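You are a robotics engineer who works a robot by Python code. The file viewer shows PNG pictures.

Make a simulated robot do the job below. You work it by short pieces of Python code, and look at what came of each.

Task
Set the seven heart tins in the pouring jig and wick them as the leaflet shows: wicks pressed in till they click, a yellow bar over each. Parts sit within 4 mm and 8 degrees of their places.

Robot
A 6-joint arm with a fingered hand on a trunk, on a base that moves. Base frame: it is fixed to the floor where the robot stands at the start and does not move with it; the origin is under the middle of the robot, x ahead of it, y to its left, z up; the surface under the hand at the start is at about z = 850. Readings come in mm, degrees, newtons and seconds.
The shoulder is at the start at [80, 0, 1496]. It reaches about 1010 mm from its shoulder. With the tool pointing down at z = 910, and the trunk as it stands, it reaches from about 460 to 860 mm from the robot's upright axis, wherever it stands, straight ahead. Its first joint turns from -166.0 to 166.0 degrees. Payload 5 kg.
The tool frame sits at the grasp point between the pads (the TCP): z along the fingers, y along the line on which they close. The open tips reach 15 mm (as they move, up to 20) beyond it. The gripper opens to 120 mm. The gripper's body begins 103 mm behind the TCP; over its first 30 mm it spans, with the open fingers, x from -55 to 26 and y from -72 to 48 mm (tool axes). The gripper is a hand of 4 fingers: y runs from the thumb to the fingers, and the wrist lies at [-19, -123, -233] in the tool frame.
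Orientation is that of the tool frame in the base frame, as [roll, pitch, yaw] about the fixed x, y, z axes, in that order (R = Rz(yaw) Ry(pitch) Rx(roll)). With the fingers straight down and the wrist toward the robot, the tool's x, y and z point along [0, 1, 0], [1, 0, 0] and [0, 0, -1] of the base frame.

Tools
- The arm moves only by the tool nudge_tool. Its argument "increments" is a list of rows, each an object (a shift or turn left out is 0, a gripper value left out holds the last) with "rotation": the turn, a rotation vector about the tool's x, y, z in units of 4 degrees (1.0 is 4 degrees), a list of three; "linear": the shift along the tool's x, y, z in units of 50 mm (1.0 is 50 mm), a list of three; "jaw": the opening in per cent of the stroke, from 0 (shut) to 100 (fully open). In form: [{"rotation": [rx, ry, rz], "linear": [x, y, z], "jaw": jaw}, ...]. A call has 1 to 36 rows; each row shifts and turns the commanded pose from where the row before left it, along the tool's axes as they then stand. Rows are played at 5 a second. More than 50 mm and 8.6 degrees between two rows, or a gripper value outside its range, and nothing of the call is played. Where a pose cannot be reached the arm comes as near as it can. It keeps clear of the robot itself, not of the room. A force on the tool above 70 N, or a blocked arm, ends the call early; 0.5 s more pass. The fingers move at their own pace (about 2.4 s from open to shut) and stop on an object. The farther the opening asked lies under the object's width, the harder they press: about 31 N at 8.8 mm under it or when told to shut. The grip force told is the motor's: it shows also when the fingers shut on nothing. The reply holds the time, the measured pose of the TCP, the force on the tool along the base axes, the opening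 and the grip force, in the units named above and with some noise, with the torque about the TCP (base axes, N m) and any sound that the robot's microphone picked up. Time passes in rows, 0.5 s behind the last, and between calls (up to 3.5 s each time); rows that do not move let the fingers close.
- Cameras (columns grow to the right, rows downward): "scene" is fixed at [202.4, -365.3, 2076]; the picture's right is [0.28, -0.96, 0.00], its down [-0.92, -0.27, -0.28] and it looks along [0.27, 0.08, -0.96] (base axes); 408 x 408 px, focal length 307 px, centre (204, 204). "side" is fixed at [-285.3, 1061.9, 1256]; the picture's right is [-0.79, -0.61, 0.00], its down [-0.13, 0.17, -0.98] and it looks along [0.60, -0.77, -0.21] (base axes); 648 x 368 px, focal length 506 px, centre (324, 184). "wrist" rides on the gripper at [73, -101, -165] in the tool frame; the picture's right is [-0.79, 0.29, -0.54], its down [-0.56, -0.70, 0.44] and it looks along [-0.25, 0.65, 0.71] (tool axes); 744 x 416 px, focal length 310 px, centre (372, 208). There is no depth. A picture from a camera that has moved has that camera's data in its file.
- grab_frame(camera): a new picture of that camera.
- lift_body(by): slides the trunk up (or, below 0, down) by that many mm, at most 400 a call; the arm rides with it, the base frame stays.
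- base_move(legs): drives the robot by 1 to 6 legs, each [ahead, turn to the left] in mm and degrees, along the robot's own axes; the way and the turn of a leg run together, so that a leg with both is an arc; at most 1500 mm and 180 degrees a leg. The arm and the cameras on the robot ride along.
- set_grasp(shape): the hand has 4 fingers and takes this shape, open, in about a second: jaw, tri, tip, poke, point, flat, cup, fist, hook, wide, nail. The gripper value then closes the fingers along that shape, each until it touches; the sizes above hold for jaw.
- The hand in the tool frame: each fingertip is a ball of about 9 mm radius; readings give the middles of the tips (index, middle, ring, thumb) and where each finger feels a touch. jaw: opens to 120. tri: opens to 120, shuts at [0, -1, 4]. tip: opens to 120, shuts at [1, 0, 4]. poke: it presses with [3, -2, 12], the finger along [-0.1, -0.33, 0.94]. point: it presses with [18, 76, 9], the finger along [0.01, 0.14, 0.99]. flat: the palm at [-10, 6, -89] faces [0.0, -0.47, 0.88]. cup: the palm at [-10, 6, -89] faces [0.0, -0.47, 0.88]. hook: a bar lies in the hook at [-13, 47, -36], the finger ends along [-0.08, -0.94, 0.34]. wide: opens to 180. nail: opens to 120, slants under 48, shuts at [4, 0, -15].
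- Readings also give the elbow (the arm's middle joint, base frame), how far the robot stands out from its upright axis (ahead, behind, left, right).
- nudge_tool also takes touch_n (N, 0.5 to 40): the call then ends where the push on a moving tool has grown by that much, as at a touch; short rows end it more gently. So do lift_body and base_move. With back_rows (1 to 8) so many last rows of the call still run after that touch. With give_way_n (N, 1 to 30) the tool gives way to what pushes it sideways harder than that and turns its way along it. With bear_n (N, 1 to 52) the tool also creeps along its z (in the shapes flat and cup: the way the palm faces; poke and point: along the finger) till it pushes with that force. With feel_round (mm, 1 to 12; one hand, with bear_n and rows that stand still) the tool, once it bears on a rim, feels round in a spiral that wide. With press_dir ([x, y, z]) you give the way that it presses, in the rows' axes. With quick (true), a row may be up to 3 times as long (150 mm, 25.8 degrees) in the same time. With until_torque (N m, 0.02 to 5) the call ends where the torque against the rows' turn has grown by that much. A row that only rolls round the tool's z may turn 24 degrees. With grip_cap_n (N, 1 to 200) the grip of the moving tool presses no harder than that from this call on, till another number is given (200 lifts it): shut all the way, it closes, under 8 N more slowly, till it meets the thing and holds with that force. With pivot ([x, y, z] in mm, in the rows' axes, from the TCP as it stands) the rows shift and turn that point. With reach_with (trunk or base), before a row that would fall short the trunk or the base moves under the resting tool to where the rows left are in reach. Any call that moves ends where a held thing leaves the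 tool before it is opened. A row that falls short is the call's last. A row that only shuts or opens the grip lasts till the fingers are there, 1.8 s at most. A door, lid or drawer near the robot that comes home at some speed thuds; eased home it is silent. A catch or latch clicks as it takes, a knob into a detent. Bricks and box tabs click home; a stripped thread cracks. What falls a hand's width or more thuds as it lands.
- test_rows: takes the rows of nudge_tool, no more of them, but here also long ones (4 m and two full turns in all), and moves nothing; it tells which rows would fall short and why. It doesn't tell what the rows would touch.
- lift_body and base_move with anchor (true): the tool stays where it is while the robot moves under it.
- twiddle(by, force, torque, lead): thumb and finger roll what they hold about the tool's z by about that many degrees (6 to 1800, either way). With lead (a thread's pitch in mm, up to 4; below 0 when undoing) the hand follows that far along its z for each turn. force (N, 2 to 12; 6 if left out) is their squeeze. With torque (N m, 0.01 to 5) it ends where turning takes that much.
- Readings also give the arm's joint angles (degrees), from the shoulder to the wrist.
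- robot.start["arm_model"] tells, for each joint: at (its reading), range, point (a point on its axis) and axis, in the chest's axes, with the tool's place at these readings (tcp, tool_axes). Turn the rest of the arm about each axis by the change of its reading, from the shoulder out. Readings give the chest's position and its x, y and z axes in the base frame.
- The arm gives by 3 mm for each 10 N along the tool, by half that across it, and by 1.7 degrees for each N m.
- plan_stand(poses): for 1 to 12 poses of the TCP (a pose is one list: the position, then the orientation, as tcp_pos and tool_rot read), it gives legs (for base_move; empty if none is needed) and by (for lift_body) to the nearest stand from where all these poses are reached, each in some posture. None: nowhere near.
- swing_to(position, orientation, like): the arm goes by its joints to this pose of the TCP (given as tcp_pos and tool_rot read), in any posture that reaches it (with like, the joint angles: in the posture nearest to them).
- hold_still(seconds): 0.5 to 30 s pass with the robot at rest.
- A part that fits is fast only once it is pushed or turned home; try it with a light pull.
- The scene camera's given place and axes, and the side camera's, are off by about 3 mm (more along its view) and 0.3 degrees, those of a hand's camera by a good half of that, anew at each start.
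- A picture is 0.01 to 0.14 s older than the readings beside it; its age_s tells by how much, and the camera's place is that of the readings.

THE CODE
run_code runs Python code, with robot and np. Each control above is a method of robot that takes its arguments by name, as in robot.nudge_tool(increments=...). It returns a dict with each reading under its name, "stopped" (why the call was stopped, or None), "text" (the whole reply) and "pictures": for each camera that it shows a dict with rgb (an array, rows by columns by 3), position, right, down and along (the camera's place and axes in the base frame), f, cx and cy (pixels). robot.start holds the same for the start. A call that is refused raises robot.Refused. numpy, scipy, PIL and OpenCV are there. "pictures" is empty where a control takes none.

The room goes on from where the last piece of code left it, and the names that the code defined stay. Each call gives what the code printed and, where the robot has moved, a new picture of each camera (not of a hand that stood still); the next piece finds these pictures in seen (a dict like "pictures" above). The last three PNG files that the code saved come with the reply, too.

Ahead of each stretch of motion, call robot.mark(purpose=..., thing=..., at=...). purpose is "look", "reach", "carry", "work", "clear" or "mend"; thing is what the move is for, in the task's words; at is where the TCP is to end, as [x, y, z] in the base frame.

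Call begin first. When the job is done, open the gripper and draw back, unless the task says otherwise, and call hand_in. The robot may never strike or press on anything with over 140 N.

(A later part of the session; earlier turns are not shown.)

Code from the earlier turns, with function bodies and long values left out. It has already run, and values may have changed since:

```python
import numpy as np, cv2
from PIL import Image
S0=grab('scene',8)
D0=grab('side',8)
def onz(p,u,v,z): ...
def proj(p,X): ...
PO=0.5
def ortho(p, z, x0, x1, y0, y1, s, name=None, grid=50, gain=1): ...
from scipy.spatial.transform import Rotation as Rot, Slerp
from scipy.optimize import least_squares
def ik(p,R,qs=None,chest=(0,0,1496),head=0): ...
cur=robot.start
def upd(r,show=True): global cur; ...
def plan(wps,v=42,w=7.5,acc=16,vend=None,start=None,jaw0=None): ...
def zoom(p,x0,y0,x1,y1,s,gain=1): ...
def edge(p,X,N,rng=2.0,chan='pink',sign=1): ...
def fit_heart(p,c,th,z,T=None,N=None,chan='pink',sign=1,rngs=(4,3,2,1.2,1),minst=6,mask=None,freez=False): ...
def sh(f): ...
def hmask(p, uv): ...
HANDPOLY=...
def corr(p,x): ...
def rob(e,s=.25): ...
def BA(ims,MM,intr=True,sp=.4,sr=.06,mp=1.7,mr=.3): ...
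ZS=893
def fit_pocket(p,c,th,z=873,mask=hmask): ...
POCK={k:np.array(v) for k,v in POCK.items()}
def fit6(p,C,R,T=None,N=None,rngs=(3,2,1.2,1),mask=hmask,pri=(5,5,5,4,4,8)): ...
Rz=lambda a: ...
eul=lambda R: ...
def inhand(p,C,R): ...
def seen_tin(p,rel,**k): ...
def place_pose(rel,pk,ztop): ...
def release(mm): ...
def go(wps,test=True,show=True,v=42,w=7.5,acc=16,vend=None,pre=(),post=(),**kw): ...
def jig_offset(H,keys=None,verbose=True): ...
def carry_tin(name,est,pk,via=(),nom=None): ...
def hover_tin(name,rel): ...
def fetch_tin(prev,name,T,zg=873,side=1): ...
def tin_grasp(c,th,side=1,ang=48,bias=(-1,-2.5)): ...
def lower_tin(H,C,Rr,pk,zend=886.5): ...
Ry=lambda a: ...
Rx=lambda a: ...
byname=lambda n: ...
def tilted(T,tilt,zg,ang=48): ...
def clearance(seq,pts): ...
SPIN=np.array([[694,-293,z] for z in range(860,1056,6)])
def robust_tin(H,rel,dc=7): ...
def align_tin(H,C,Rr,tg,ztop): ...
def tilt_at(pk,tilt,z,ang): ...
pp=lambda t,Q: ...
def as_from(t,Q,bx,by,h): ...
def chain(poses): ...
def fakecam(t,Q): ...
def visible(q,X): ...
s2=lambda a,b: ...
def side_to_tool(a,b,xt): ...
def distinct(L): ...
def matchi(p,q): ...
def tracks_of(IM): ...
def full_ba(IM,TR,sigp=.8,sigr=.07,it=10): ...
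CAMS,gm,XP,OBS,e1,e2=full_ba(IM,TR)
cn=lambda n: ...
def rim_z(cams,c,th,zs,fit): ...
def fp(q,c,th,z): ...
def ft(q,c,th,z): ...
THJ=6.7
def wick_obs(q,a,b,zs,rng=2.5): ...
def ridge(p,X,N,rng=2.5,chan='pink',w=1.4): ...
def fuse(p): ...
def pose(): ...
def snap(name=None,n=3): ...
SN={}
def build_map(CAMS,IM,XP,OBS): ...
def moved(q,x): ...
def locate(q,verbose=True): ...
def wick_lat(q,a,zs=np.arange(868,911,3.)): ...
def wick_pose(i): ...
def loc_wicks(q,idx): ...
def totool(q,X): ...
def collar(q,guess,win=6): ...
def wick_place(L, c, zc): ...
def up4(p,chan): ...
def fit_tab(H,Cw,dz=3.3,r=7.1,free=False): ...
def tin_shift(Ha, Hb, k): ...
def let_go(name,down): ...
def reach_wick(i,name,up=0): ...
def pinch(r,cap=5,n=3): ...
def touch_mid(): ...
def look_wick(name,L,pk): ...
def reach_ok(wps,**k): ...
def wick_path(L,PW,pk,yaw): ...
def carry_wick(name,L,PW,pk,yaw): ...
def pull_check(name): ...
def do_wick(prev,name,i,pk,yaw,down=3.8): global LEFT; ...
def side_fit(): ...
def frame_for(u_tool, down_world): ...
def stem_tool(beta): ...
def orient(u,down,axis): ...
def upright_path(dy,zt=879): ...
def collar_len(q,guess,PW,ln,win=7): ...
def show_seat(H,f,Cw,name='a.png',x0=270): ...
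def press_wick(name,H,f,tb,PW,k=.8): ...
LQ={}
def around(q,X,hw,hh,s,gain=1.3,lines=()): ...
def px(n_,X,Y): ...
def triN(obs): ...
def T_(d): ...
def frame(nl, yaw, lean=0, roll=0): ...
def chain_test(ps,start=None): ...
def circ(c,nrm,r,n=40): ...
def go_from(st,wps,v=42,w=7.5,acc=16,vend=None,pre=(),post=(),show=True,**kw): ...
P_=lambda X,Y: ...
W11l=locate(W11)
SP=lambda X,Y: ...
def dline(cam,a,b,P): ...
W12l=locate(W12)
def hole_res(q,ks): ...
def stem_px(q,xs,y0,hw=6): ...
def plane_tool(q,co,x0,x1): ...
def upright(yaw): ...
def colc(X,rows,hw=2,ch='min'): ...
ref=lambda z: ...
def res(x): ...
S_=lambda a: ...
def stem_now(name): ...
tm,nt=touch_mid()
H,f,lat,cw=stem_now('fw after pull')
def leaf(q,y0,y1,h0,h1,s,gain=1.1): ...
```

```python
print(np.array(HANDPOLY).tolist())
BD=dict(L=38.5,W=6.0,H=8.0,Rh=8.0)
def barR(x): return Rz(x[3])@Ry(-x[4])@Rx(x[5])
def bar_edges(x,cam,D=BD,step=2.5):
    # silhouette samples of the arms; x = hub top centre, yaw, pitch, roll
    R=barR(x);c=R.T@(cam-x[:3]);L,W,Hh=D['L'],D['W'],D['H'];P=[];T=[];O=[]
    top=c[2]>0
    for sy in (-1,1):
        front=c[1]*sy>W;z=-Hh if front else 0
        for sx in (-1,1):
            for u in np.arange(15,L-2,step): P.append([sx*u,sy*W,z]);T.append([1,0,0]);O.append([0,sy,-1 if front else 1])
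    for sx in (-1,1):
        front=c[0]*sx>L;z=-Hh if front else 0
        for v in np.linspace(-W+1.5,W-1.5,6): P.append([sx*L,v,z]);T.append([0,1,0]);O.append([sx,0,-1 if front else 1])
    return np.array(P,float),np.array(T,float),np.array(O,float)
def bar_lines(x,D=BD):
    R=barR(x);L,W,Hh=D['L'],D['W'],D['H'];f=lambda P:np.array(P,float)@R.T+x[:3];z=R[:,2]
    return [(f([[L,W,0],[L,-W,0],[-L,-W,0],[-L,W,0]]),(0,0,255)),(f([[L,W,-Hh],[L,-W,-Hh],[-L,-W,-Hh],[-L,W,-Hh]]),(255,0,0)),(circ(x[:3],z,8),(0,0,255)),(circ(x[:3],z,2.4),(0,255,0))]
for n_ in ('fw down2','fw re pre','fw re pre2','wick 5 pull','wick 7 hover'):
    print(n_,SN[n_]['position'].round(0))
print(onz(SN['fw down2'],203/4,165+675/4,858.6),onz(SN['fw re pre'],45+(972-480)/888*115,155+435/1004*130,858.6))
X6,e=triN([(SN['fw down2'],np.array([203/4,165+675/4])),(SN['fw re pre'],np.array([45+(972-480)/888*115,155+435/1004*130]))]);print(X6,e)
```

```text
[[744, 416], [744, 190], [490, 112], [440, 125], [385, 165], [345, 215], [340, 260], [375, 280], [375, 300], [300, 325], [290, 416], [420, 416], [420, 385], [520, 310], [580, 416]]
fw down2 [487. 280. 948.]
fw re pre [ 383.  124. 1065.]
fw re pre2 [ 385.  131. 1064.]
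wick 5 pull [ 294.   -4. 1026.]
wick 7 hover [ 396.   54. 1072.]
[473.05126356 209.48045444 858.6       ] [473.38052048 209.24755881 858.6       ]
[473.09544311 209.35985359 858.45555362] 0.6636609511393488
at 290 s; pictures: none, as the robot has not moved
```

```python
def yel(q):
    if 'up_ych' not in q:
        f=q.get('f32',q['rgb'].astype(np.float32));g=np.clip((f[...,1]-f[...,2])-.35*np.maximum(f[...,0]-1.45*f[...,1],0),0,None)
        q['up_ych']=cv2.resize(g.astype(np.float32),None,fx=4,fy=4,interpolation=cv2.INTER_CUBIC)
    return q
HP2=np.array([(744,416),(744,190),(490,112),(440,125),(385,195),(350,240),(338,290),(338,322),(380,345),(420,356),(520,310),(580,416)],np.float32)
def free(uv,poly): return np.array([cv2.pointPolygonTest(poly,(float(u),float(v)),True)<-1.5 for u,v in uv])
def bar_obs(q,x,rng,D=BD,poly=None):
    yel(q);P,T,O=bar_edges(x,q['position'],D);R=barR(x);X=P@R.T+x[:3];Tw=T@R.T;N=np.cross(X-q['position'],Tw);N/=np.linalg.norm(N,axis=1)[:,None];N*=np.sign((N*(O@R.T)).sum(1))[:,None]
    o,st,uv=edge(q,X,N,rng,'ych',-1);ok=(st>6)&free(uv,HP2 if poly is None else poly)
    return P[ok],T[ok],uv[ok]
def hole_px(q,X,r=3.5):
    u,v=proj(q,X);k=310/np.linalg.norm(X-q['position']);U=up4(yel(q),'ych');w=int(r*k*4)+2;x0,y0=int(u*4)-w,int(v*4)-w
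    if x0<0 or y0<0 or x0+2*w>=U.shape[1] or y0+2*w>=U.shape[0]: return None,0
    A=U[y0:y0+2*w+1,x0:x0+2*w+1];j=np.unravel_index(cv2.GaussianBlur(A,(0,0),3)[3:-3,3:-3].argmin(),(2*w-5,2*w-5));j=(j[0]+3,j[1]+3);hi=np.percentile(A,85);lo=A[j]
    m=(A<lo+.62*(hi-lo)).astype(np.uint8);n,lb=cv2.connectedComponents(m);m=lb==lb[j];clean=not(m[0].any() or m[-1].any() or m[:,0].any() or m[:,-1].any())
    wt=np.clip(lo+.62*(hi-lo)-A,0,.25*(hi-lo))*m;yy,xx=np.indices(A.shape)
    return np.array([(x0+.5+(xx*wt).sum()/wt.sum())/4,(y0+.5+(yy*wt).sum()/wt.sum())/4]),(hi-lo)*clean
def fit_bar(qs,x,prior=(5,5,.3,10,.3,.3),D=BD,dims=False,poly=None,rngs=(2.5,1.5,1.2),show=True):
    x0=np.array(x,float);x=x0.copy();d=np.zeros(3)
    for rng in rngs:
        Dn=dict(D,L=D['L']+d[0],W=D['W']+d[1],H=D['H']+d[2]);ob=[(q,)+bar_obs(q,x,rng,Dn,poly) for q in qs]
        hs=[(q,hole_px(q,x[:3],3.5+rng*.7)) for q in qs];hs=[(q,h[0]) for q,h in hs if h[1]>25 and free([h[0]],HP2 if poly is None else poly)[0]]
        def res(y):
            R=barR(y);r=[]
            for q,P,T,uv in ob:
                if not len(P): continue
                e=y[6:]-d;P2=P+np.c_[np.sign(P[:,0])*T[:,1]*e[0],np.sign(P[:,1])*T[:,0]*e[1],-(P[:,2]<0)*e[2] if False else (P[:,2]<0)*-e[2]]
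                X=P2@R.T+y[:3];a=proj(q,X);t=proj(q,X+T@R.T)-a;t/=np.linalg.norm(t,axis=1)[:,None];r.append(rob(t[:,0]*(uv-a)[:,1]-t[:,1]*(uv-a)[:,0],.4)/.8)
            r+=[rob(proj(q,y[:3])-h,.6)/.2 for q,h in hs]
            return np.concatenate(r+[(y[:6]-x0)/np.array(prior),y[6:]/(1 if dims else .001)])
        s=least_squares(res,np.r_[x,d]);x,d=s.x[:6],s.x[6:]
    if show: print('   bar',x.round(2),'n',sum(len(o[1]) for o in ob),'holes',len(hs),'med',np.median(np.abs(s.fun)).round(2),d.round(2) if dims else '')
    return x
V6=[SN[n_] for n_ in ('fw down2','fw re pre','fw re pre2','fw re miss','fw after pull','w5 look','fw hover B1')]
BARS={};BARS[6]=fit_bar(V6[:5],[473.1,209.4,858.5,22,0,0],dims=True)
Image.fromarray(np.hstack([around(q,BARS[6][:3],70,70,6,1.1,bar_lines(BARS[6])) for q in V6[:2]])).save('a.png')
```

```text
bar [473.11 209.72 858.58  22.33  -0.14  -0.35] n 199 holes 4 med 1.33 [-0.13 -0.34 -3.97]
at 290 s; pictures: a.png
```

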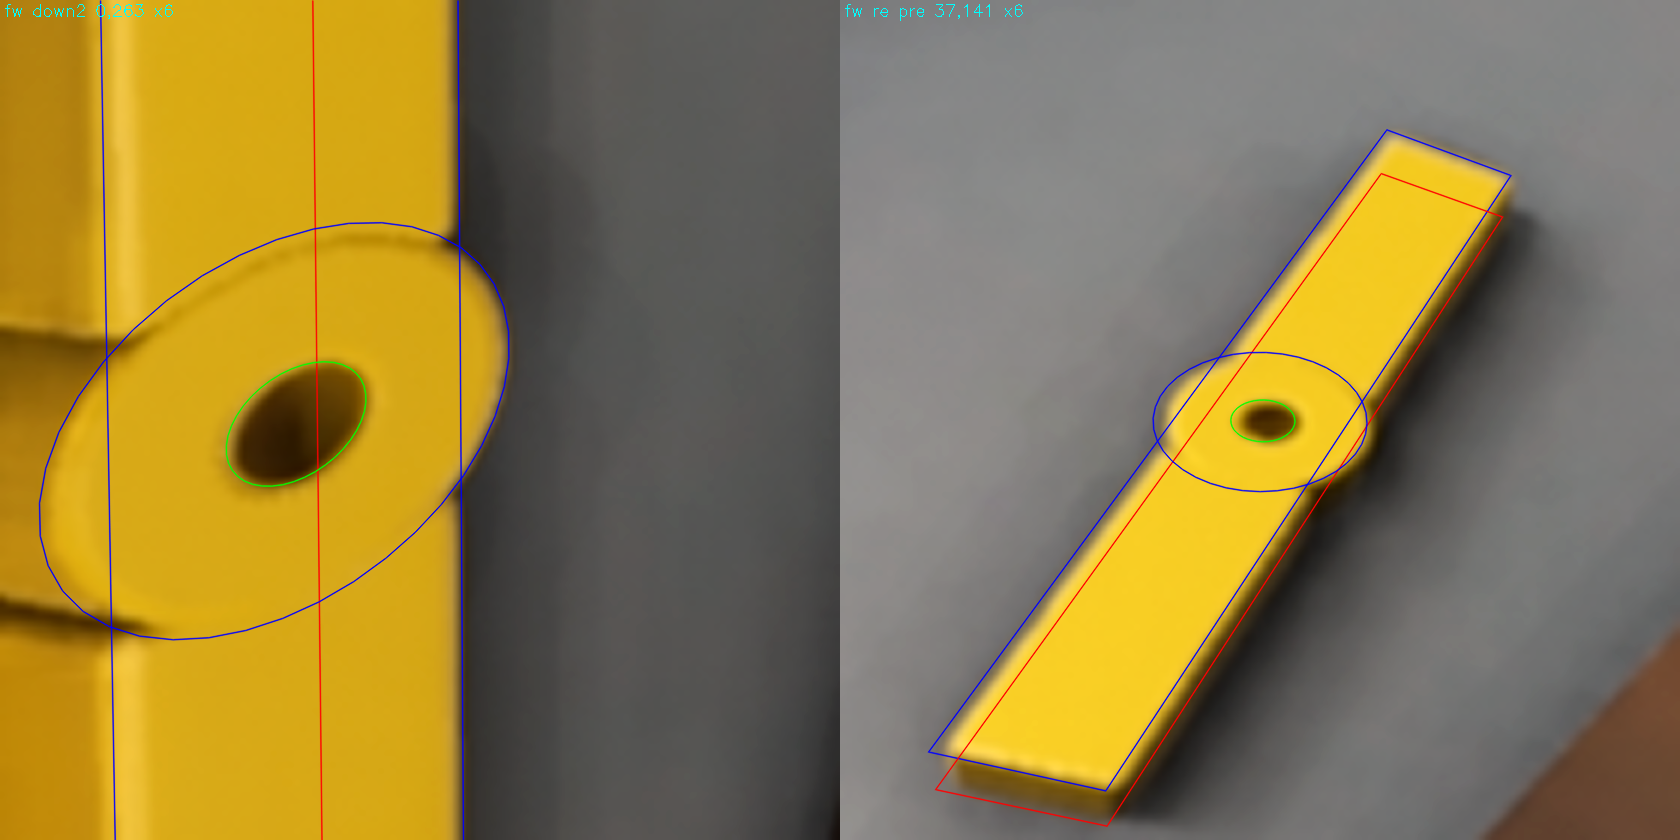

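```python
def bar_edges(x,cam,D=BD,step=2.5):
    L,W=D['L'],D['W'];P=[];T=[];O=[]
    for sy in (-1,1):
        for sx in (-1,1):
            for u in np.arange(11,L-2,step): P.append([sx*u,sy*W,0]);T.append([1,0,0]);O.append([0,sy,0])
    for sx in (-1,1):
        for v in np.linspace(-W+1.8,W-1.8,6): P.append([sx*L,v,0]);T.append([0,1,0]);O.append([sx,0,0])
    return np.array(P,float),np.array(T,float),np.array(O,float)
for q in V6[1:5]: fit_bar([q],[473.1,209.4,858.5,22,0,0],prior=(5,5,.01,10,.01,.01),dims=True)
BD.update(L=38.0,W=5.75,Rh=7.8)
BARS[6]=fit_bar(V6[:5],[473.1,209.4,858.5,22,0,0])
VR=[LQ['w1 up'],LQ['wick 6 down'],LQ['wick 7 down'],W11l,W12l,SN['fw over hole'],cn('heart tin 5 pre'),cn('t6 hover2'),cn('t2 pre'),cn('jig0')]
ims=[ortho(q,868.4,680,810,-200,30,3.2,grid=20,gain=1.2) for q in (W11l,cn('heart tin 5 pre'),cn('t6 hover2'),SN['fw over hole'])]
Image.fromarray(np.vstack([np.hstack(ims[:2]),np.hstack(ims[2:])])).save('a.png')
v7=[]
for q in list(CAMS)+list(SN.values()):
    X=np.array([657,485,858.]);uv=proj(q,X)
    if 5<uv[0]<739 and 5<uv[1]<411 and (X-q['position'])@q['along']>0 and free([uv],np.array(HANDPOLY,np.float32))[0]: v7.append(q);print(q['name'],uv.round(0),q['position'].round(0))
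```

```text
bar [473.17 208.98 858.5   22.38  -0.    -0.  ] n 56 holes 1 med 0.1 [-0.47 -0.1   0.  ]
   bar [474.41 209.59 858.5   22.41  -0.    -0.  ] n 56 holes 1 med 0.05 [-0.19 -0.09  0.  ]
   bar [473.12 209.63 858.5   22.39  -0.    -0.  ] n 52 holes 1 med 0.19 [-0.48 -0.09  0.  ]
   bar [473.83 209.91 858.5   22.38  -0.    -0.  ] n 56 holes 1 med 0.15 [-0.27 -0.1   0.  ]
   bar [473.69 209.67 858.14  22.44  -0.08  -0.02] n 243 holes 4 med 1.43 
A1 [133.  22.] [ 485.  132. 1169.]
t3 pre [425.  16.] [ 547.  -78. 1035.]
heart tin 3 hover [403.  20.] [ 325.   -9. 1071.]
down [414.  14.] [ 327.  -13. 1052.]
heart tin 4 hover [412.  52.] [ 315.   68. 1074.]
down [415.  41.] [ 318.   69. 1056.]
heart tin 5 hover [354.   9.] [ 393.   43. 1075.]
wick 4 hover [368.  47.] [ 310.  -27. 1069.]
wick 4 down [372.  47.] [ 310.  -31. 1060.]
wick 4 pull [371.  48.] [ 309.  -31. 1061.]
wick 4b down [371.  48.] [ 309.  -31. 1061.]
wick 4b pull [370.  49.] [ 310.  -31. 1065.]
wick 5 hover [420. 105.] [ 306.   39. 1068.]
w5 look [383.  85.] [ 335.   28. 1105.]
w5 pre2 [389.  69.] [ 387.   12. 1082.]
w5 grip2 [388.  68.] [ 388.   10. 1081.]
at 290 s; pictures: a.png
```

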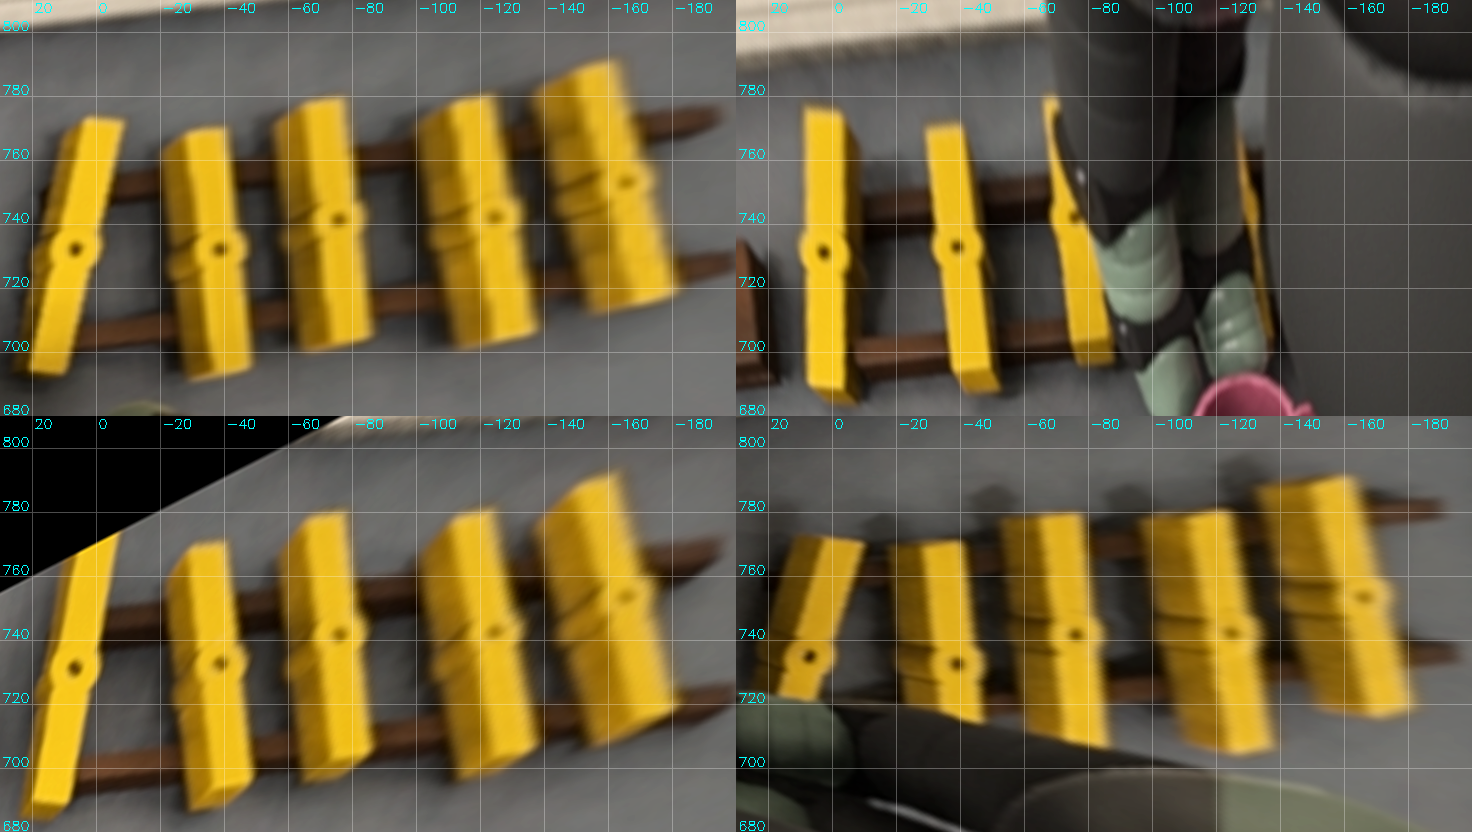

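```python
BD.update(L=38.2,W=5.7)
VR=[W11l,W12l,cn('t6 hover2'),cn('t6 down3'),LQ['wick 6 down'],LQ['wick 6 pull']]
for k,x in {1:[734.2,4.3,865.8,-6,8.4,0],2:[732.5,-39,868.4,5,0,0],3:[741.5,-76,868.4,6,0,0],4:[742.3,-124.6,868.4,8,0,0],5:[753.5,-165.8,868.4,12,0,0]}.items():
    BARS[k]=fit_bar(VR+([LQ['w1 up']] if k<3 else []),x,prior=(1,1,1,10,.3,1),rngs=(1.5,1.2,1.))
byn={q['name']:q for q in v7}
ims=[ortho(q,858.4,590,740,400,560,3.4,grid=20,gain=1.2) for q in (byn['A1'],byn['t3 pre'],byn['w5 look'],LQ['wick 7 pre'])]+[ortho(S0,858.4,590,740,400,560,3.4,grid=20),ortho(D0,858.4,590,740,400,560,3.4,grid=20)]
Image.fromarray(np.vstack([np.hstack(ims[:3]),np.hstack(ims[3:])])).save('a.png')
Image.fromarray(np.hstack([ortho(SN['fw re pre'],z,420,560,130,330,4,grid=20,gain=1.2) for z in (858.4,863)])).save('b.png')
```

```text
bar [733.9    4.37 865.36  -6.55   8.19  -4.19] n 307 holes 6 med 1.11 
   bar [732.1  -39.03 867.92   6.61   0.01  -5.6 ] n 346 holes 1 med 0.87 
   bar [740.99 -75.91 868.     6.83   0.08  -4.94] n 322 holes 1 med 0.73 
   bar [ 741.89 -124.45  868.19   10.22   -0.26   -4.94] n 219 holes 0 med 0.69 
   bar [ 753.74 -167.25  867.07   15.98    0.63   -3.97] n 221 holes 0 med 0.81
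at 290 s; pictures: a.png, b.png
```

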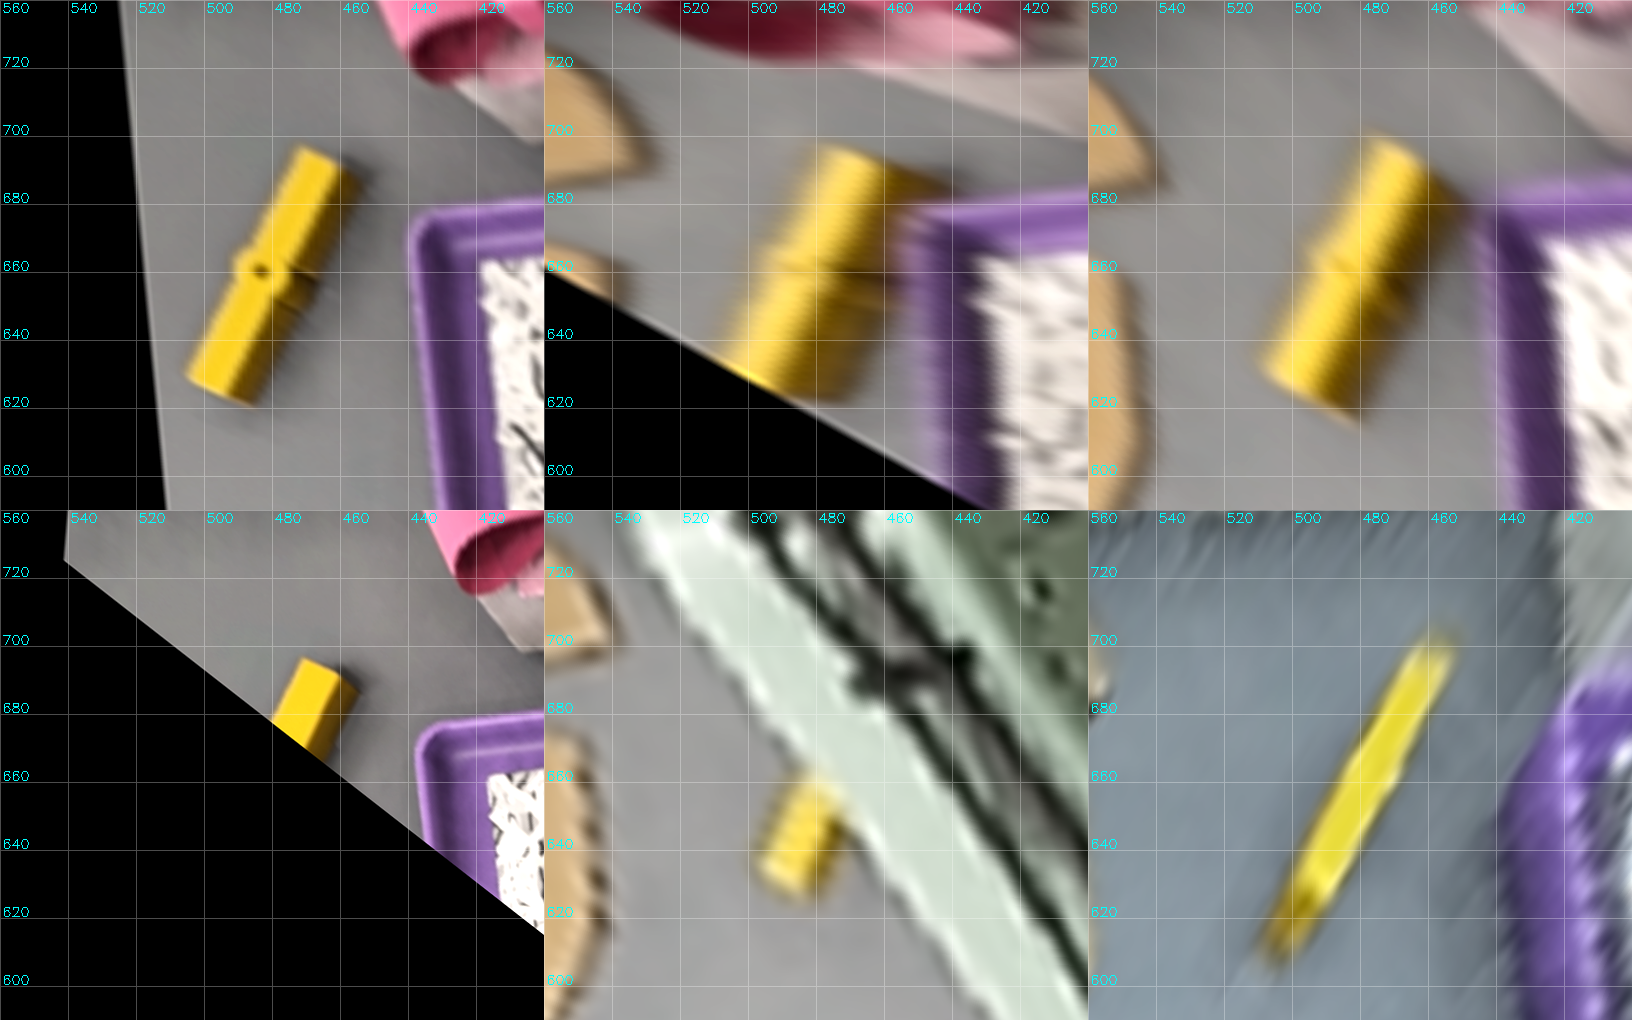

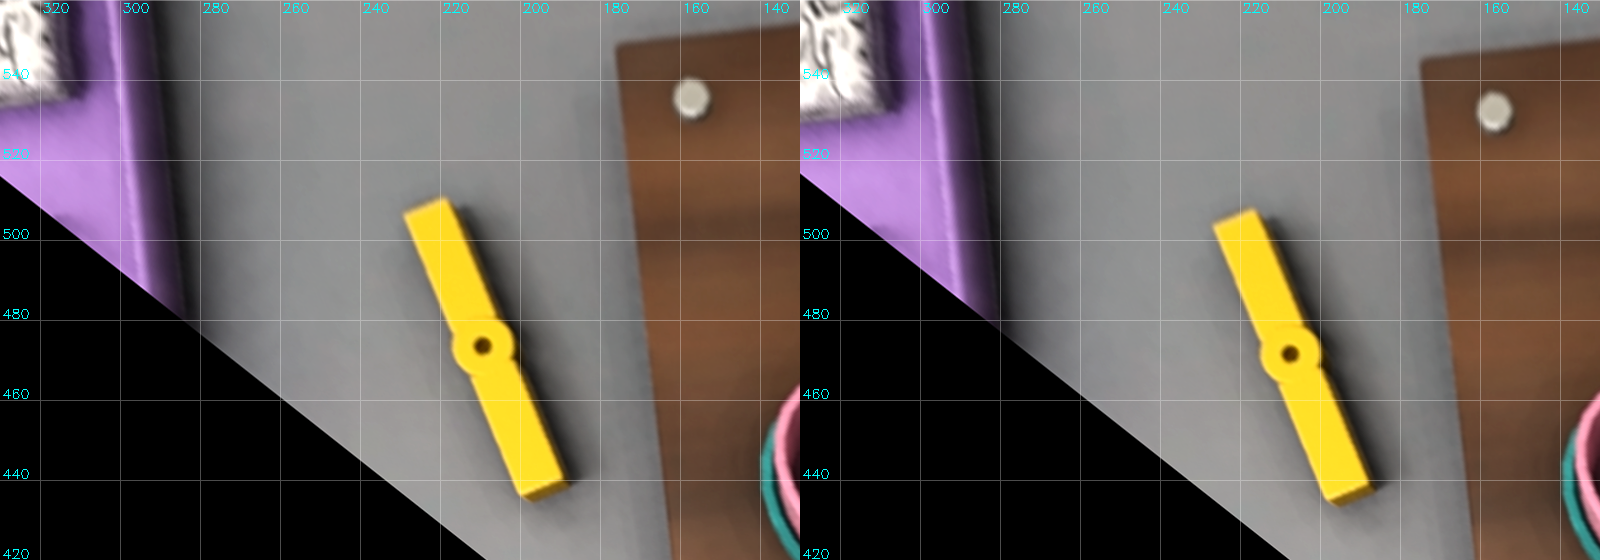

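```python
BARS[7]=np.array([660.5,483.3,858.4,-26.5,0,0]);BARS[6][[2,4,5]]=858.4,0,0
for k,v_ in {1:[734.1,4.4,865.8,-6.5,8.3,0],2:[732.3,-38.9,868.4,6.3,0,0],3:[741.3,-75.8,868.4,6.3,0,0],4:[742.2,-124.4,868.4,9.3,0,0],5:[753.5,-165.8,868.4,14,0,0]}.items(): BARS[k]=np.array(v_)
NB=[1.8,32,1.5];PB=np.array([.8,-1.0,3.9])
def bar_grasp(k,lean,depth=2.5,flip=False,x=None):
    x=BARS[k] if x is None else x;Rb=barR(x);Q=Rb@frame(NB,180 if flip else 0,lean);return x[:3]-depth*Rb[:,2]-Q@PB,Q
def bar_place(pk,lean,z): Q=frame(NB,96.7,lean);return np.r_[POCK[pk],z]-Q@PB,Q
def ps6(a): return list(np.round(a[0],1))+list(eul(a[1]))
p,R=pose()
for lean in (0,-10,-18,10):
    out=[]
    for k in (1,2,3,4,5,6,7):
        for fl in (False,True):
            t,Q=bar_grasp(k,lean,flip=fl);Qm=Slerp([0,1],Rot.from_matrix([R,Q]))(.5).as_matrix()
            if 'every row' in chain_test([((p+t)/2+[0,0,60],Qm),(t+[0,0,30],Q),(t,Q)]): out.append(f'{k}{"f" if fl else ""}')
    o2=[pk for pk in POCK if 'every row' in chain_test([bar_place(pk,lean,945),bar_place(pk,lean,898)])]
    print(lean,out,o2)
for lean in (0,-10):
    r=robot.plan_stand(poses=[ps6(bar_grasp(k,lean)) for k in (1,3,5)]+[ps6(bar_place(pk,lean,z)) for pk in ('F2','F3','F4','B3') for z in (945,898)]);print(lean,r['text'])
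```

```text
0 ['1', '1f', '2', '3', '4', '5', '6f', '7f'] ['F4', 'B1', 'B2', 'B3']
-10 ['1', '2', '3', '4', '5', '6', '6f'] ['F3', 'F4', 'B1', 'B2', 'B3']
-18 ['1', '2', '3', '4', '5', '6', '6f'] ['F3', 'F4', 'B1', 'B2', 'B3']
10 ['1f', '2f', '4', '5', '6f', '7f'] ['F4', 'B1', 'B2', 'B3']
0 legs: [[0.0, 33.7], [270.4, 0.0], [0.0, -33.7]]
by: 0.0
-10 legs: [[0.0, 45.0], [212.1, 0.0], [0.0, -45.0]]
by: 0.0
at 290 s; pictures: scene, wrist, side
```

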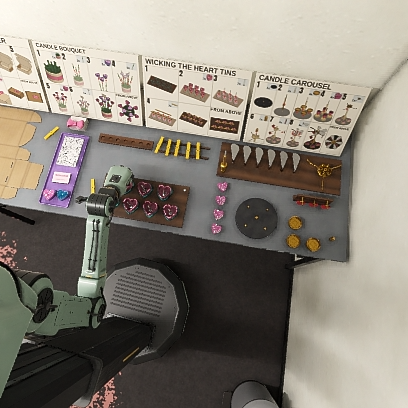

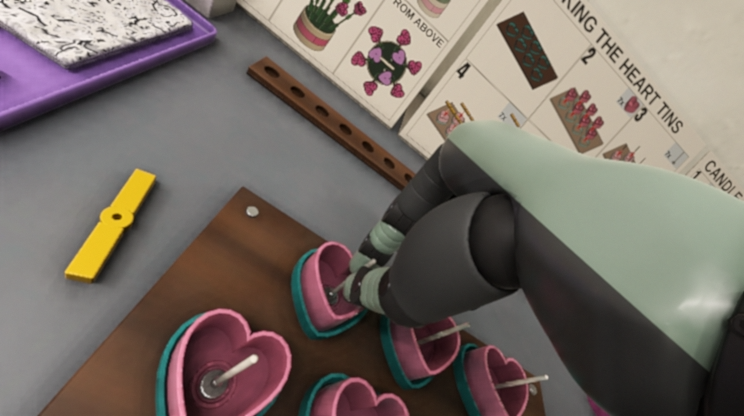

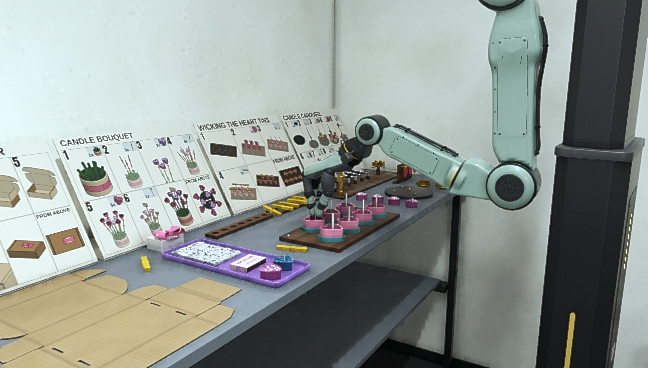

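```python
def bar_grasp(k,lean=0,depth=2.5,flip=False,x=None,skew=0,roll=0):
    x=BARS[k] if x is None else x;Rb=barR(x);Q=Rb@frame(NB,(180 if flip else 0)+skew,lean,roll);return x[:3]-depth*Rb[:,2]-Q@PB,Q
def bar_place(pk,lean,z,skew=0,roll=0): Q=frame(NB,96.7+skew,lean,roll);return np.r_[POCK[pk],z]-Q@PB,Q
p,R=pose()
def scan(d,dz,lean,skew,roll=0,dy=0):
    o=np.array([d,dy,dz]);out=[]
    for k,fl in ((1,0),(2,0),(3,0),(4,0),(5,0),(6,0),(6,1),(7,0),(7,1)):
        t,Q=bar_grasp(k,lean,flip=fl,skew=skew,roll=roll);Qm=Slerp([0,1],Rot.from_matrix([R,Q]))(.5).as_matrix()
        if 'every row' in chain_test([((p+t)/2+o+[0,0,60],Qm),(t+o+[0,0,40],Q),(t+o,Q)]): out.append(f'{k}{"f" if fl else ""}')
    o2=[pk for pk in POCK if 'every row' in chain_test([(bar_place(pk,lean,z,skew,roll)[0]+o,bar_place(pk,lean,z,skew,roll)[1]) for z in (955,897)])]
    print((d,dz,lean,skew,roll,dy),out,o2)
for a in ((0,0,0,15),(0,0,0,20),(0,0,0,15,5),(0,60,0,0),(0,120,0,0),(0,120,0,15),(30,60,0,0),(30,60,0,15),(50,80,0,0),(50,80,0,15),(70,120,0,0),(70,120,0,15),(0,-60,0,15)): scan(*a)
print(chain_test([bar_place('F1',0,955),bar_place('F1',0,897)]));print(chain_test([bar_place('F2',0,955),bar_place('F2',0,897)]))
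```

```text
(0, 0, 0, 15, 0, 0) ['1', '2', '3', '4', '5', '6'] ['F3', 'F4', 'B1', 'B2', 'B3']
(0, 0, 0, 20, 0, 0) ['1', '2', '3', '4', '5', '6'] ['F3', 'F4', 'B1', 'B2', 'B3']
(0, 0, 0, 15, 5, 0) ['1', '2', '3', '4', '5', '6', '6f'] ['F1', 'F2', 'F3', 'F4', 'B1', 'B2', 'B3']
(0, 60, 0, 0, 0, 0) ['1', '2', '3', '4', '5', '6f', '7f'] ['F1', 'F2', 'F3', 'F4', 'B1', 'B2', 'B3']
(0, 120, 0, 0, 0, 0) ['1', '2', '3', '4', '5', '7f'] ['F4', 'B1', 'B2', 'B3']
(0, 120, 0, 15, 0, 0) ['1', '2', '3', '4', '5', '7f'] ['F3', 'F4', 'B1', 'B2', 'B3']
(30, 60, 0, 0, 0, 0) ['1', '2', '3', '4', '5', '6f', '7f'] ['F1', 'F2', 'F3', 'F4', 'B1', 'B2', 'B3']
(30, 60, 0, 15, 0, 0) ['1', '2', '3', '4', '5'] ['F1', 'F2', 'F3', 'F4', 'B1', 'B2', 'B3']
(50, 80, 0, 0, 0, 0) ['1', '2', '3', '4', '5', '7f'] ['F1', 'F2', 'F3', 'F4', 'B1', 'B2', 'B3']
(50, 80, 0, 15, 0, 0) ['1', '2', '3', '4', '5'] ['F1', 'F2', 'F3', 'F4', 'B1', 'B2', 'B3']
(70, 120, 0, 0, 0, 0) ['1', '2', '3', '4', '5', '7f'] ['F1', 'F2', 'F3', 'F4', 'B1', 'B2', 'B3']
(70, 120, 0, 15, 0, 0) ['1', '2', '3', '4', '5'] ['F1', 'F2', 'F3', 'F4', 'B1', 'B2', 'B3']
(0, -60, 0, 15, 0, 0) ['1', '2', '3', '4', '5', '6', '6f'] ['F3', 'F4', 'B1', 'B2', 'B3']
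would fall short: row 2 (row 2: the arm would meet the robot's body; short by 57.0 mm and 0.0 degrees; the last pose is in reach with the trunk moved by -100.0 mm; with reach_with the robot looks for a place from which the rows are in reach)
fingertips at the last pose, as now bent (base frame): [[438.0, 109.0, 895.0], [424.0, 94.0, 965.0], [422.0, 72.0, 974.0], [422.0, 105.0, 896.0]]
would fall short: row 2 (row 2: the arm would meet the robot's body; short by 54.0 mm and 0.0 degrees; the last pose is in reach with the trunk moved by -100.0 mm; with reach_with the robot looks for a place from which the rows are in reach)
fingertips at the last pose, as now bent (base frame): [[449.0, 28.0, 895.0], [434.0, 13.0, 965.0], [432.0, -10.0, 974.0], [432.0, 24.0, 896.0]]
at 290 s; pictures: scene, wrist, side
```

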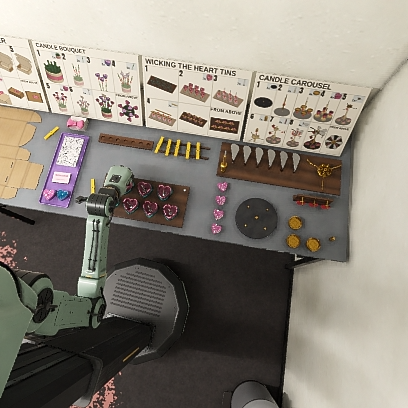

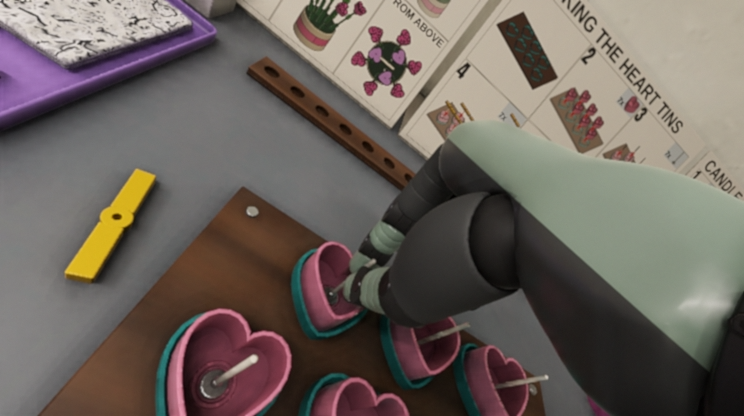

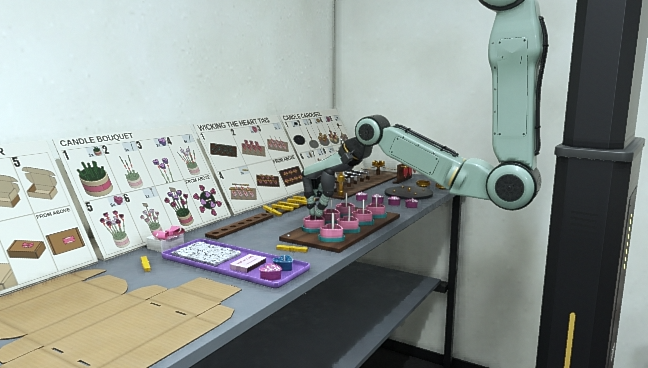

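```python
for dz in (30,45,75,90): scan(0,dz,0,0)
ch=np.array(cur['chest position'])-[0,0,60];qj=np.array(cur['joint angles'])
for nm_,a in [(k,bar_grasp(k)) for k in (1,3,5)]+[(pk,bar_place(pk,0,898)) for pk in ('F1','F4','B1','B3')]:
    q_,e_,el_=ik(a[0],a[1],qj,ch,2.1);print(nm_,q_.round(0),round(e_,1),el_.round(0))
print(clearance([bar_grasp(5)+(0,)],SPIN))
```

```text
(0, 30, 0, 0, 0, 0) ['1', '2', '3', '4', '5', '6f', '7f'] ['F3', 'F4', 'B1', 'B2', 'B3']
(0, 45, 0, 0, 0, 0) ['1', '2', '3', '4', '5', '6f', '7f'] ['F3', 'F4', 'B1', 'B2', 'B3']
(0, 75, 0, 0, 0, 0) ['1', '2', '3', '4', '5', '7f'] ['F1', 'F3', 'F4', 'B1', 'B2', 'B3']
(0, 90, 0, 0, 0, 0) ['1', '2', '3', '4', '5', '7f'] ['F3', 'F4', 'B1', 'B2', 'B3']
1 [ -11.   41.    0.   53.  -40. -102.  110.] 0.0 [ 370.   65. 1102.]
3 [ -3.  41.   0.  56. -40. -96.  88.] 0.0 [ 373.   24. 1097.]
5 [  5.  39.   0.  58. -38. -87.  74.] 0.0 [ 367.  -20. 1090.]
F1 [-18. -16.   0. 138. -11. -84.  14.] 0.0 [ 10. -30. 979.]
F4 [ 36.  -7.   0. 130.  23. -90. -30.] 0.0 [ 73.   1. 972.]
B1 [ -7.  -6.   0. 129.  -4. -84.   5.] 0.0 [ 79.  -4. 972.]
B3 [ 22.  -1.   0. 124.  15. -86. -19.] 0.0 [111. -15. 974.]
(np.float64(68.2), 0, 0)
at 290 s; pictures: scene, wrist, side
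```

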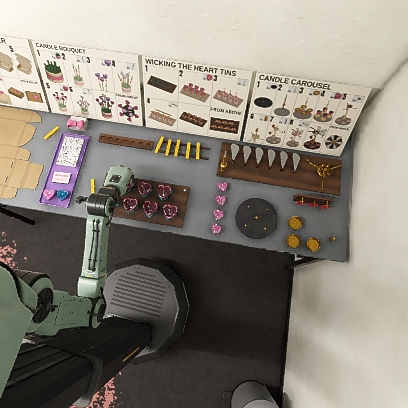

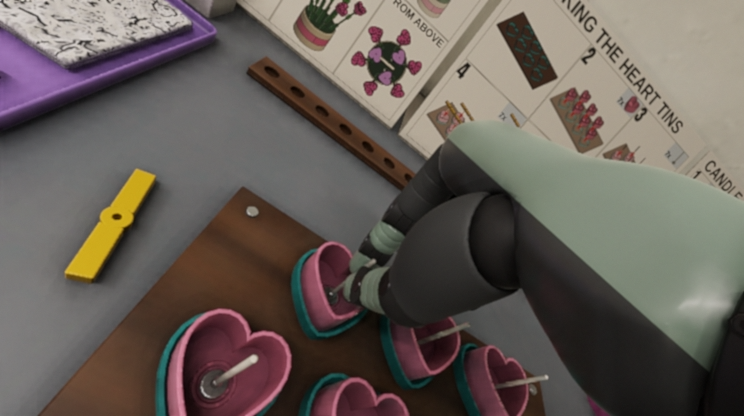

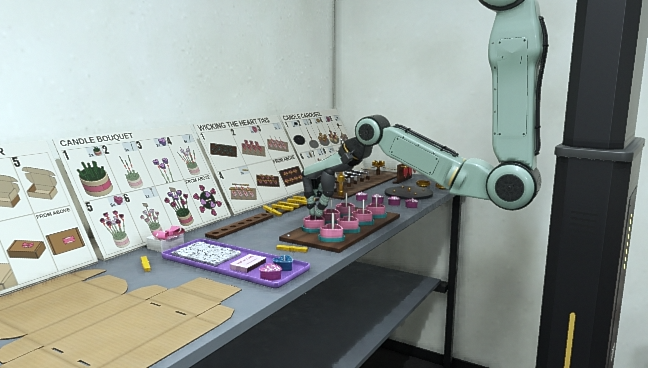

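```python
def scanF(dz,skew,lean=0,d=0):
    o=np.array([d,0,dz]);return ''.join(pk+' ' if 'every row' in chain_test([(bar_place(pk,lean,z,skew)[0]+o+e,bar_place(pk,lean,z,skew)[1]) for z,e in ((952,np.array([0,0,0])),(940,np.array([-3,0,0])),(895,np.array([-3,0,0])))]) else '-- ' for pk in ('F1','F2','F3'))
for skew in (0,10,18):
    print(skew,[(dz,scanF(dz,skew)) for dz in (20,35,50,60,70,85)])
print('back 25',[(dz,scanF(dz,0,d=25)) for dz in (0,20,35,50,60,70,85)])
```

```text
0 [(20, '-- -- F3 '), (35, '-- -- F3 '), (50, '-- -- F3 '), (60, '-- -- F3 '), (70, 'F1 F2 F3 '), (85, '-- -- F3 ')]
10 [(20, '-- -- F3 '), (35, '-- -- F3 '), (50, '-- F2 F3 '), (60, '-- F2 F3 '), (70, 'F1 F2 F3 '), (85, '-- F2 F3 ')]
18 [(20, '-- -- F3 '), (35, '-- F2 F3 '), (50, 'F1 F2 F3 '), (60, 'F1 F2 F3 '), (70, 'F1 F2 F3 '), (85, 'F1 F2 F3 ')]
back 25 [(0, 'F1 F2 F3 '), (20, 'F1 F2 F3 '), (35, 'F1 F2 F3 '), (50, 'F1 F2 F3 '), (60, 'F1 F2 F3 '), (70, 'F1 F2 F3 '), (85, 'F1 F2 F3 ')]
at 290 s; pictures: scene, wrist, side
```

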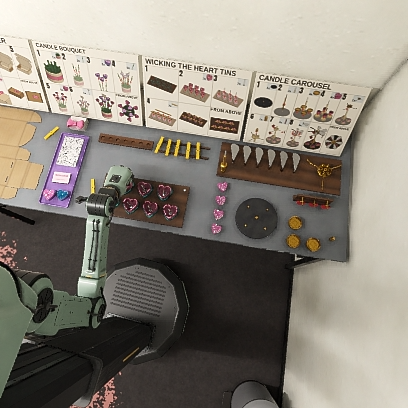

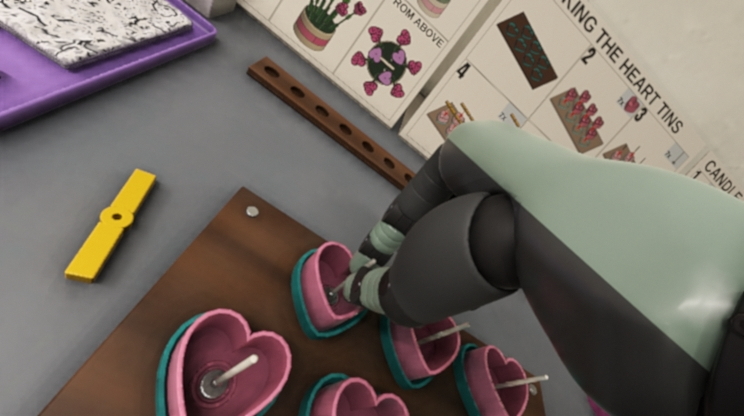

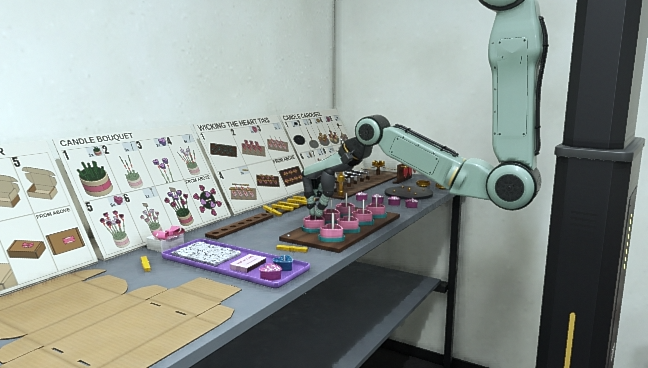

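```python
def reach_bar(k,name,up=40,op=24,stop=0,via=None,**kw):
    t,Q=bar_grasp(k,**kw);p,R=pose();robot.mark(purpose='reach',thing=name,at=t.tolist())
    Qm=Slerp([0,1],Rot.from_matrix([R,Q]))(.93).as_matrix()
    wps=[(p+[0,0,up],R,12,op)]+(via or [])+[(t+[-4,0,max(50,stop+25)],Qm,22,op),(t+[0,0,stop],Q,0,op)]
    print('   spindle',clearance(plan(wps),SPIN)[0]);go(wps,v=42,vend=6)
    return look_bar(k,name+' pre',**kw)
def look_bar(k,name,**kw):
    B=snap(name,4);Bl=locate(B);x=fit_bar([Bl],BARS[k],prior=(3,3,.05,5,.05,.05));t,Q=bar_grasp(k,x=x,**kw);t_,R_=Bl['tcp']
    print('   to go (tool)',(R_.T@(t-t_)).round(1),'turn',np.degrees(Rot.from_matrix(R_.T@Q).as_rotvec()).round(1))
    Image.fromarray(np.hstack([around(Bl,x[:3],70,55,6,1.2),around(Bl,x[:3],70,55,6,1.2,bar_lines(x))])).save('a.png');return Bl,x,t,Q
p,R=pose();robot.mark(purpose='clear',thing='fallen wick',at=(p+[0,0,35]).tolist());release(18)
Bl,x,t,Q=reach_bar(5,'yellow bar 1',up=38,lean=4)
```

```text
spindle 68.0
t 295.3 p [755.6, -164.1, 868.9] rot [177.2, 3.9, 11.2] F [-1.1, -0.2, -0.9] open 24.0 g 0.1 stop None
   | joints allow a turn about the tool's z of: [0.0, -120.0]
   rows 17 err [ 2.1  3.  -0.6]
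   locate: only 3
   bar [ 754.01 -166.02  868.4    15.61    0.     -0.01] n 19 holes 0 med 0.77 
   to go (tool) [-2.2  2.9 -0.3] turn [-0.2  0.1 -1.1]
at 295 s; pictures: scene, wrist, side, a.png
```

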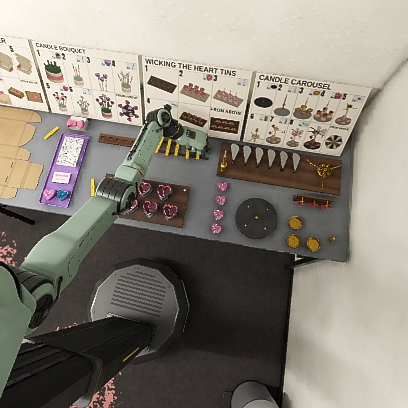

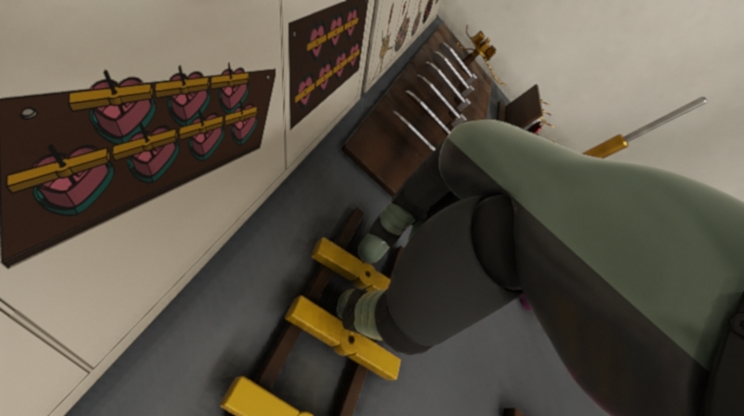

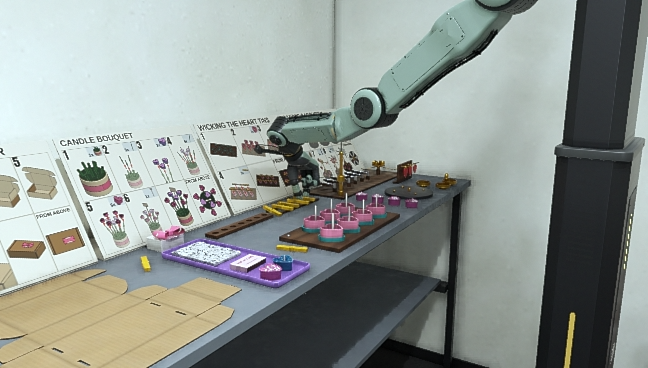

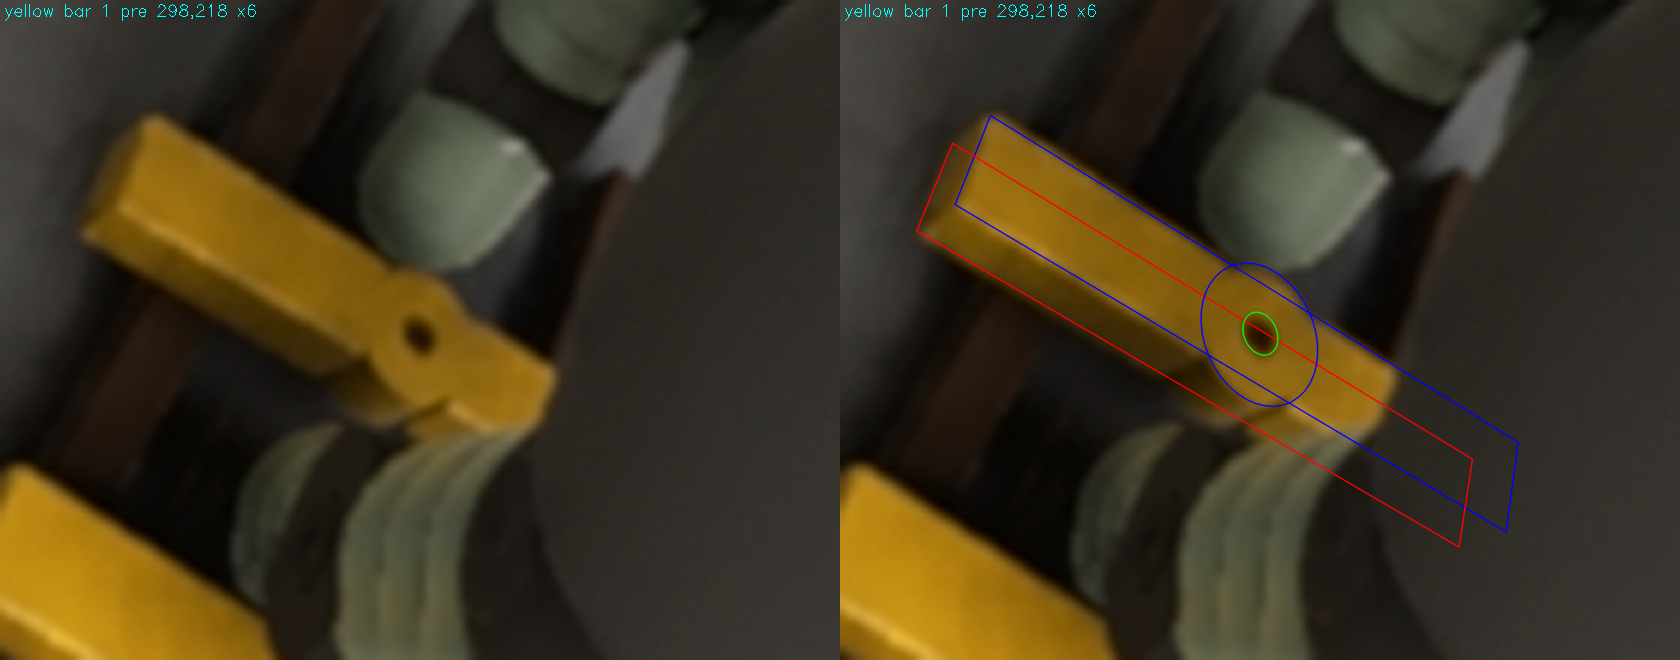

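```python
POPEN=np.array([(335,300),(345,287),(388,287),(392,270),(408,235),(440,205),(440,125),(490,112),(744,190),(744,416),(580,416),(520,310),(420,356),(380,345),(338,325)],np.float32)
PSHUT=POPEN.copy();PSHUT[:3]=[(337,295),(348,280),(389,280)]
x=fit_bar([Bl],x,prior=(3,3,.05,5,.05,.05),poly=POPEN,rngs=(1.2,1.));t,Q=bar_grasp(5,x=x,lean=4)
def close_bar(Bl,x,t,Q,name,cap=10):
    t_,R_=Bl['tcp'];d=R_.T@(t-t_);rv=np.degrees(Rot.from_matrix(R_.T@Q).as_rotvec());n=int(np.ceil(max(np.linalg.norm(d)/5,np.linalg.norm(rv)/3)))
    rows=[{'linear':(d/50/n).tolist(),'rotation':(rv/4/n).tolist()} for _ in range(n)] if np.linalg.norm(d)>.9 or np.linalg.norm(rv)>2.5 else []
    upd(robot.nudge_tool(increments=rows+([{}] if rows else [])+[{'jaw':0},{},{}],grip_cap_n=cap));print('   tips',cur['fingertips'][0],cur['fingertips'][3])
    G=snap(name+' grip',5);Gl=locate(G);xg=fit_bar([Gl],x,prior=(3,3,.05,5,.05,.05),poly=PSHUT,rngs=(2,1.2,1.))
    t_,R_=Gl['tcp'];hand=(R_.T@(xg[:3]-t_),R_.T@barR(xg));print('   hole in tool',hand[0].round(2),'axes',eul(hand[1]))
    Image.fromarray(np.hstack([around(Gl,xg[:3],70,55,6,1.4),around(Gl,xg[:3],70,55,6,1.4,bar_lines(xg))])).save('a.png');return Gl,hand
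G,hand=close_bar(Bl,x,t,Q,'yellow bar 1')
```

```text
bar [ 753.91 -165.74  868.41   14.74    0.01   -0.02] n 30 holes 1 med 0.77 
t 297.3 p [753.5, -167.0, 869.4] rot [177.2, 3.9, 11.3] F [-0.2, -0.1, 0.1] open 12.1 g 8.9 stop None
   | mean force: [-0.15, 0.06, 0.22]
   | touch: [[1.5, 6.7, 3.9], -, -, [-0.9, -6.9, 2.3]]
   | joints allow a turn about the tool's z of: [10.0, -120.0]
   tips [2.5, 12.8, 5.2] [-1.1, -15.1, 2.9]
   locate: only 1
   bar [ 753.02 -164.92  868.41   24.52    0.01   -0.02] n 15 holes 0 med 0.69 
   hole in tool [ 1.08 -1.66  1.42] axes [-178.2    4.4  -13.1]
at 297 s; pictures: scene, wrist, side, a.png
```

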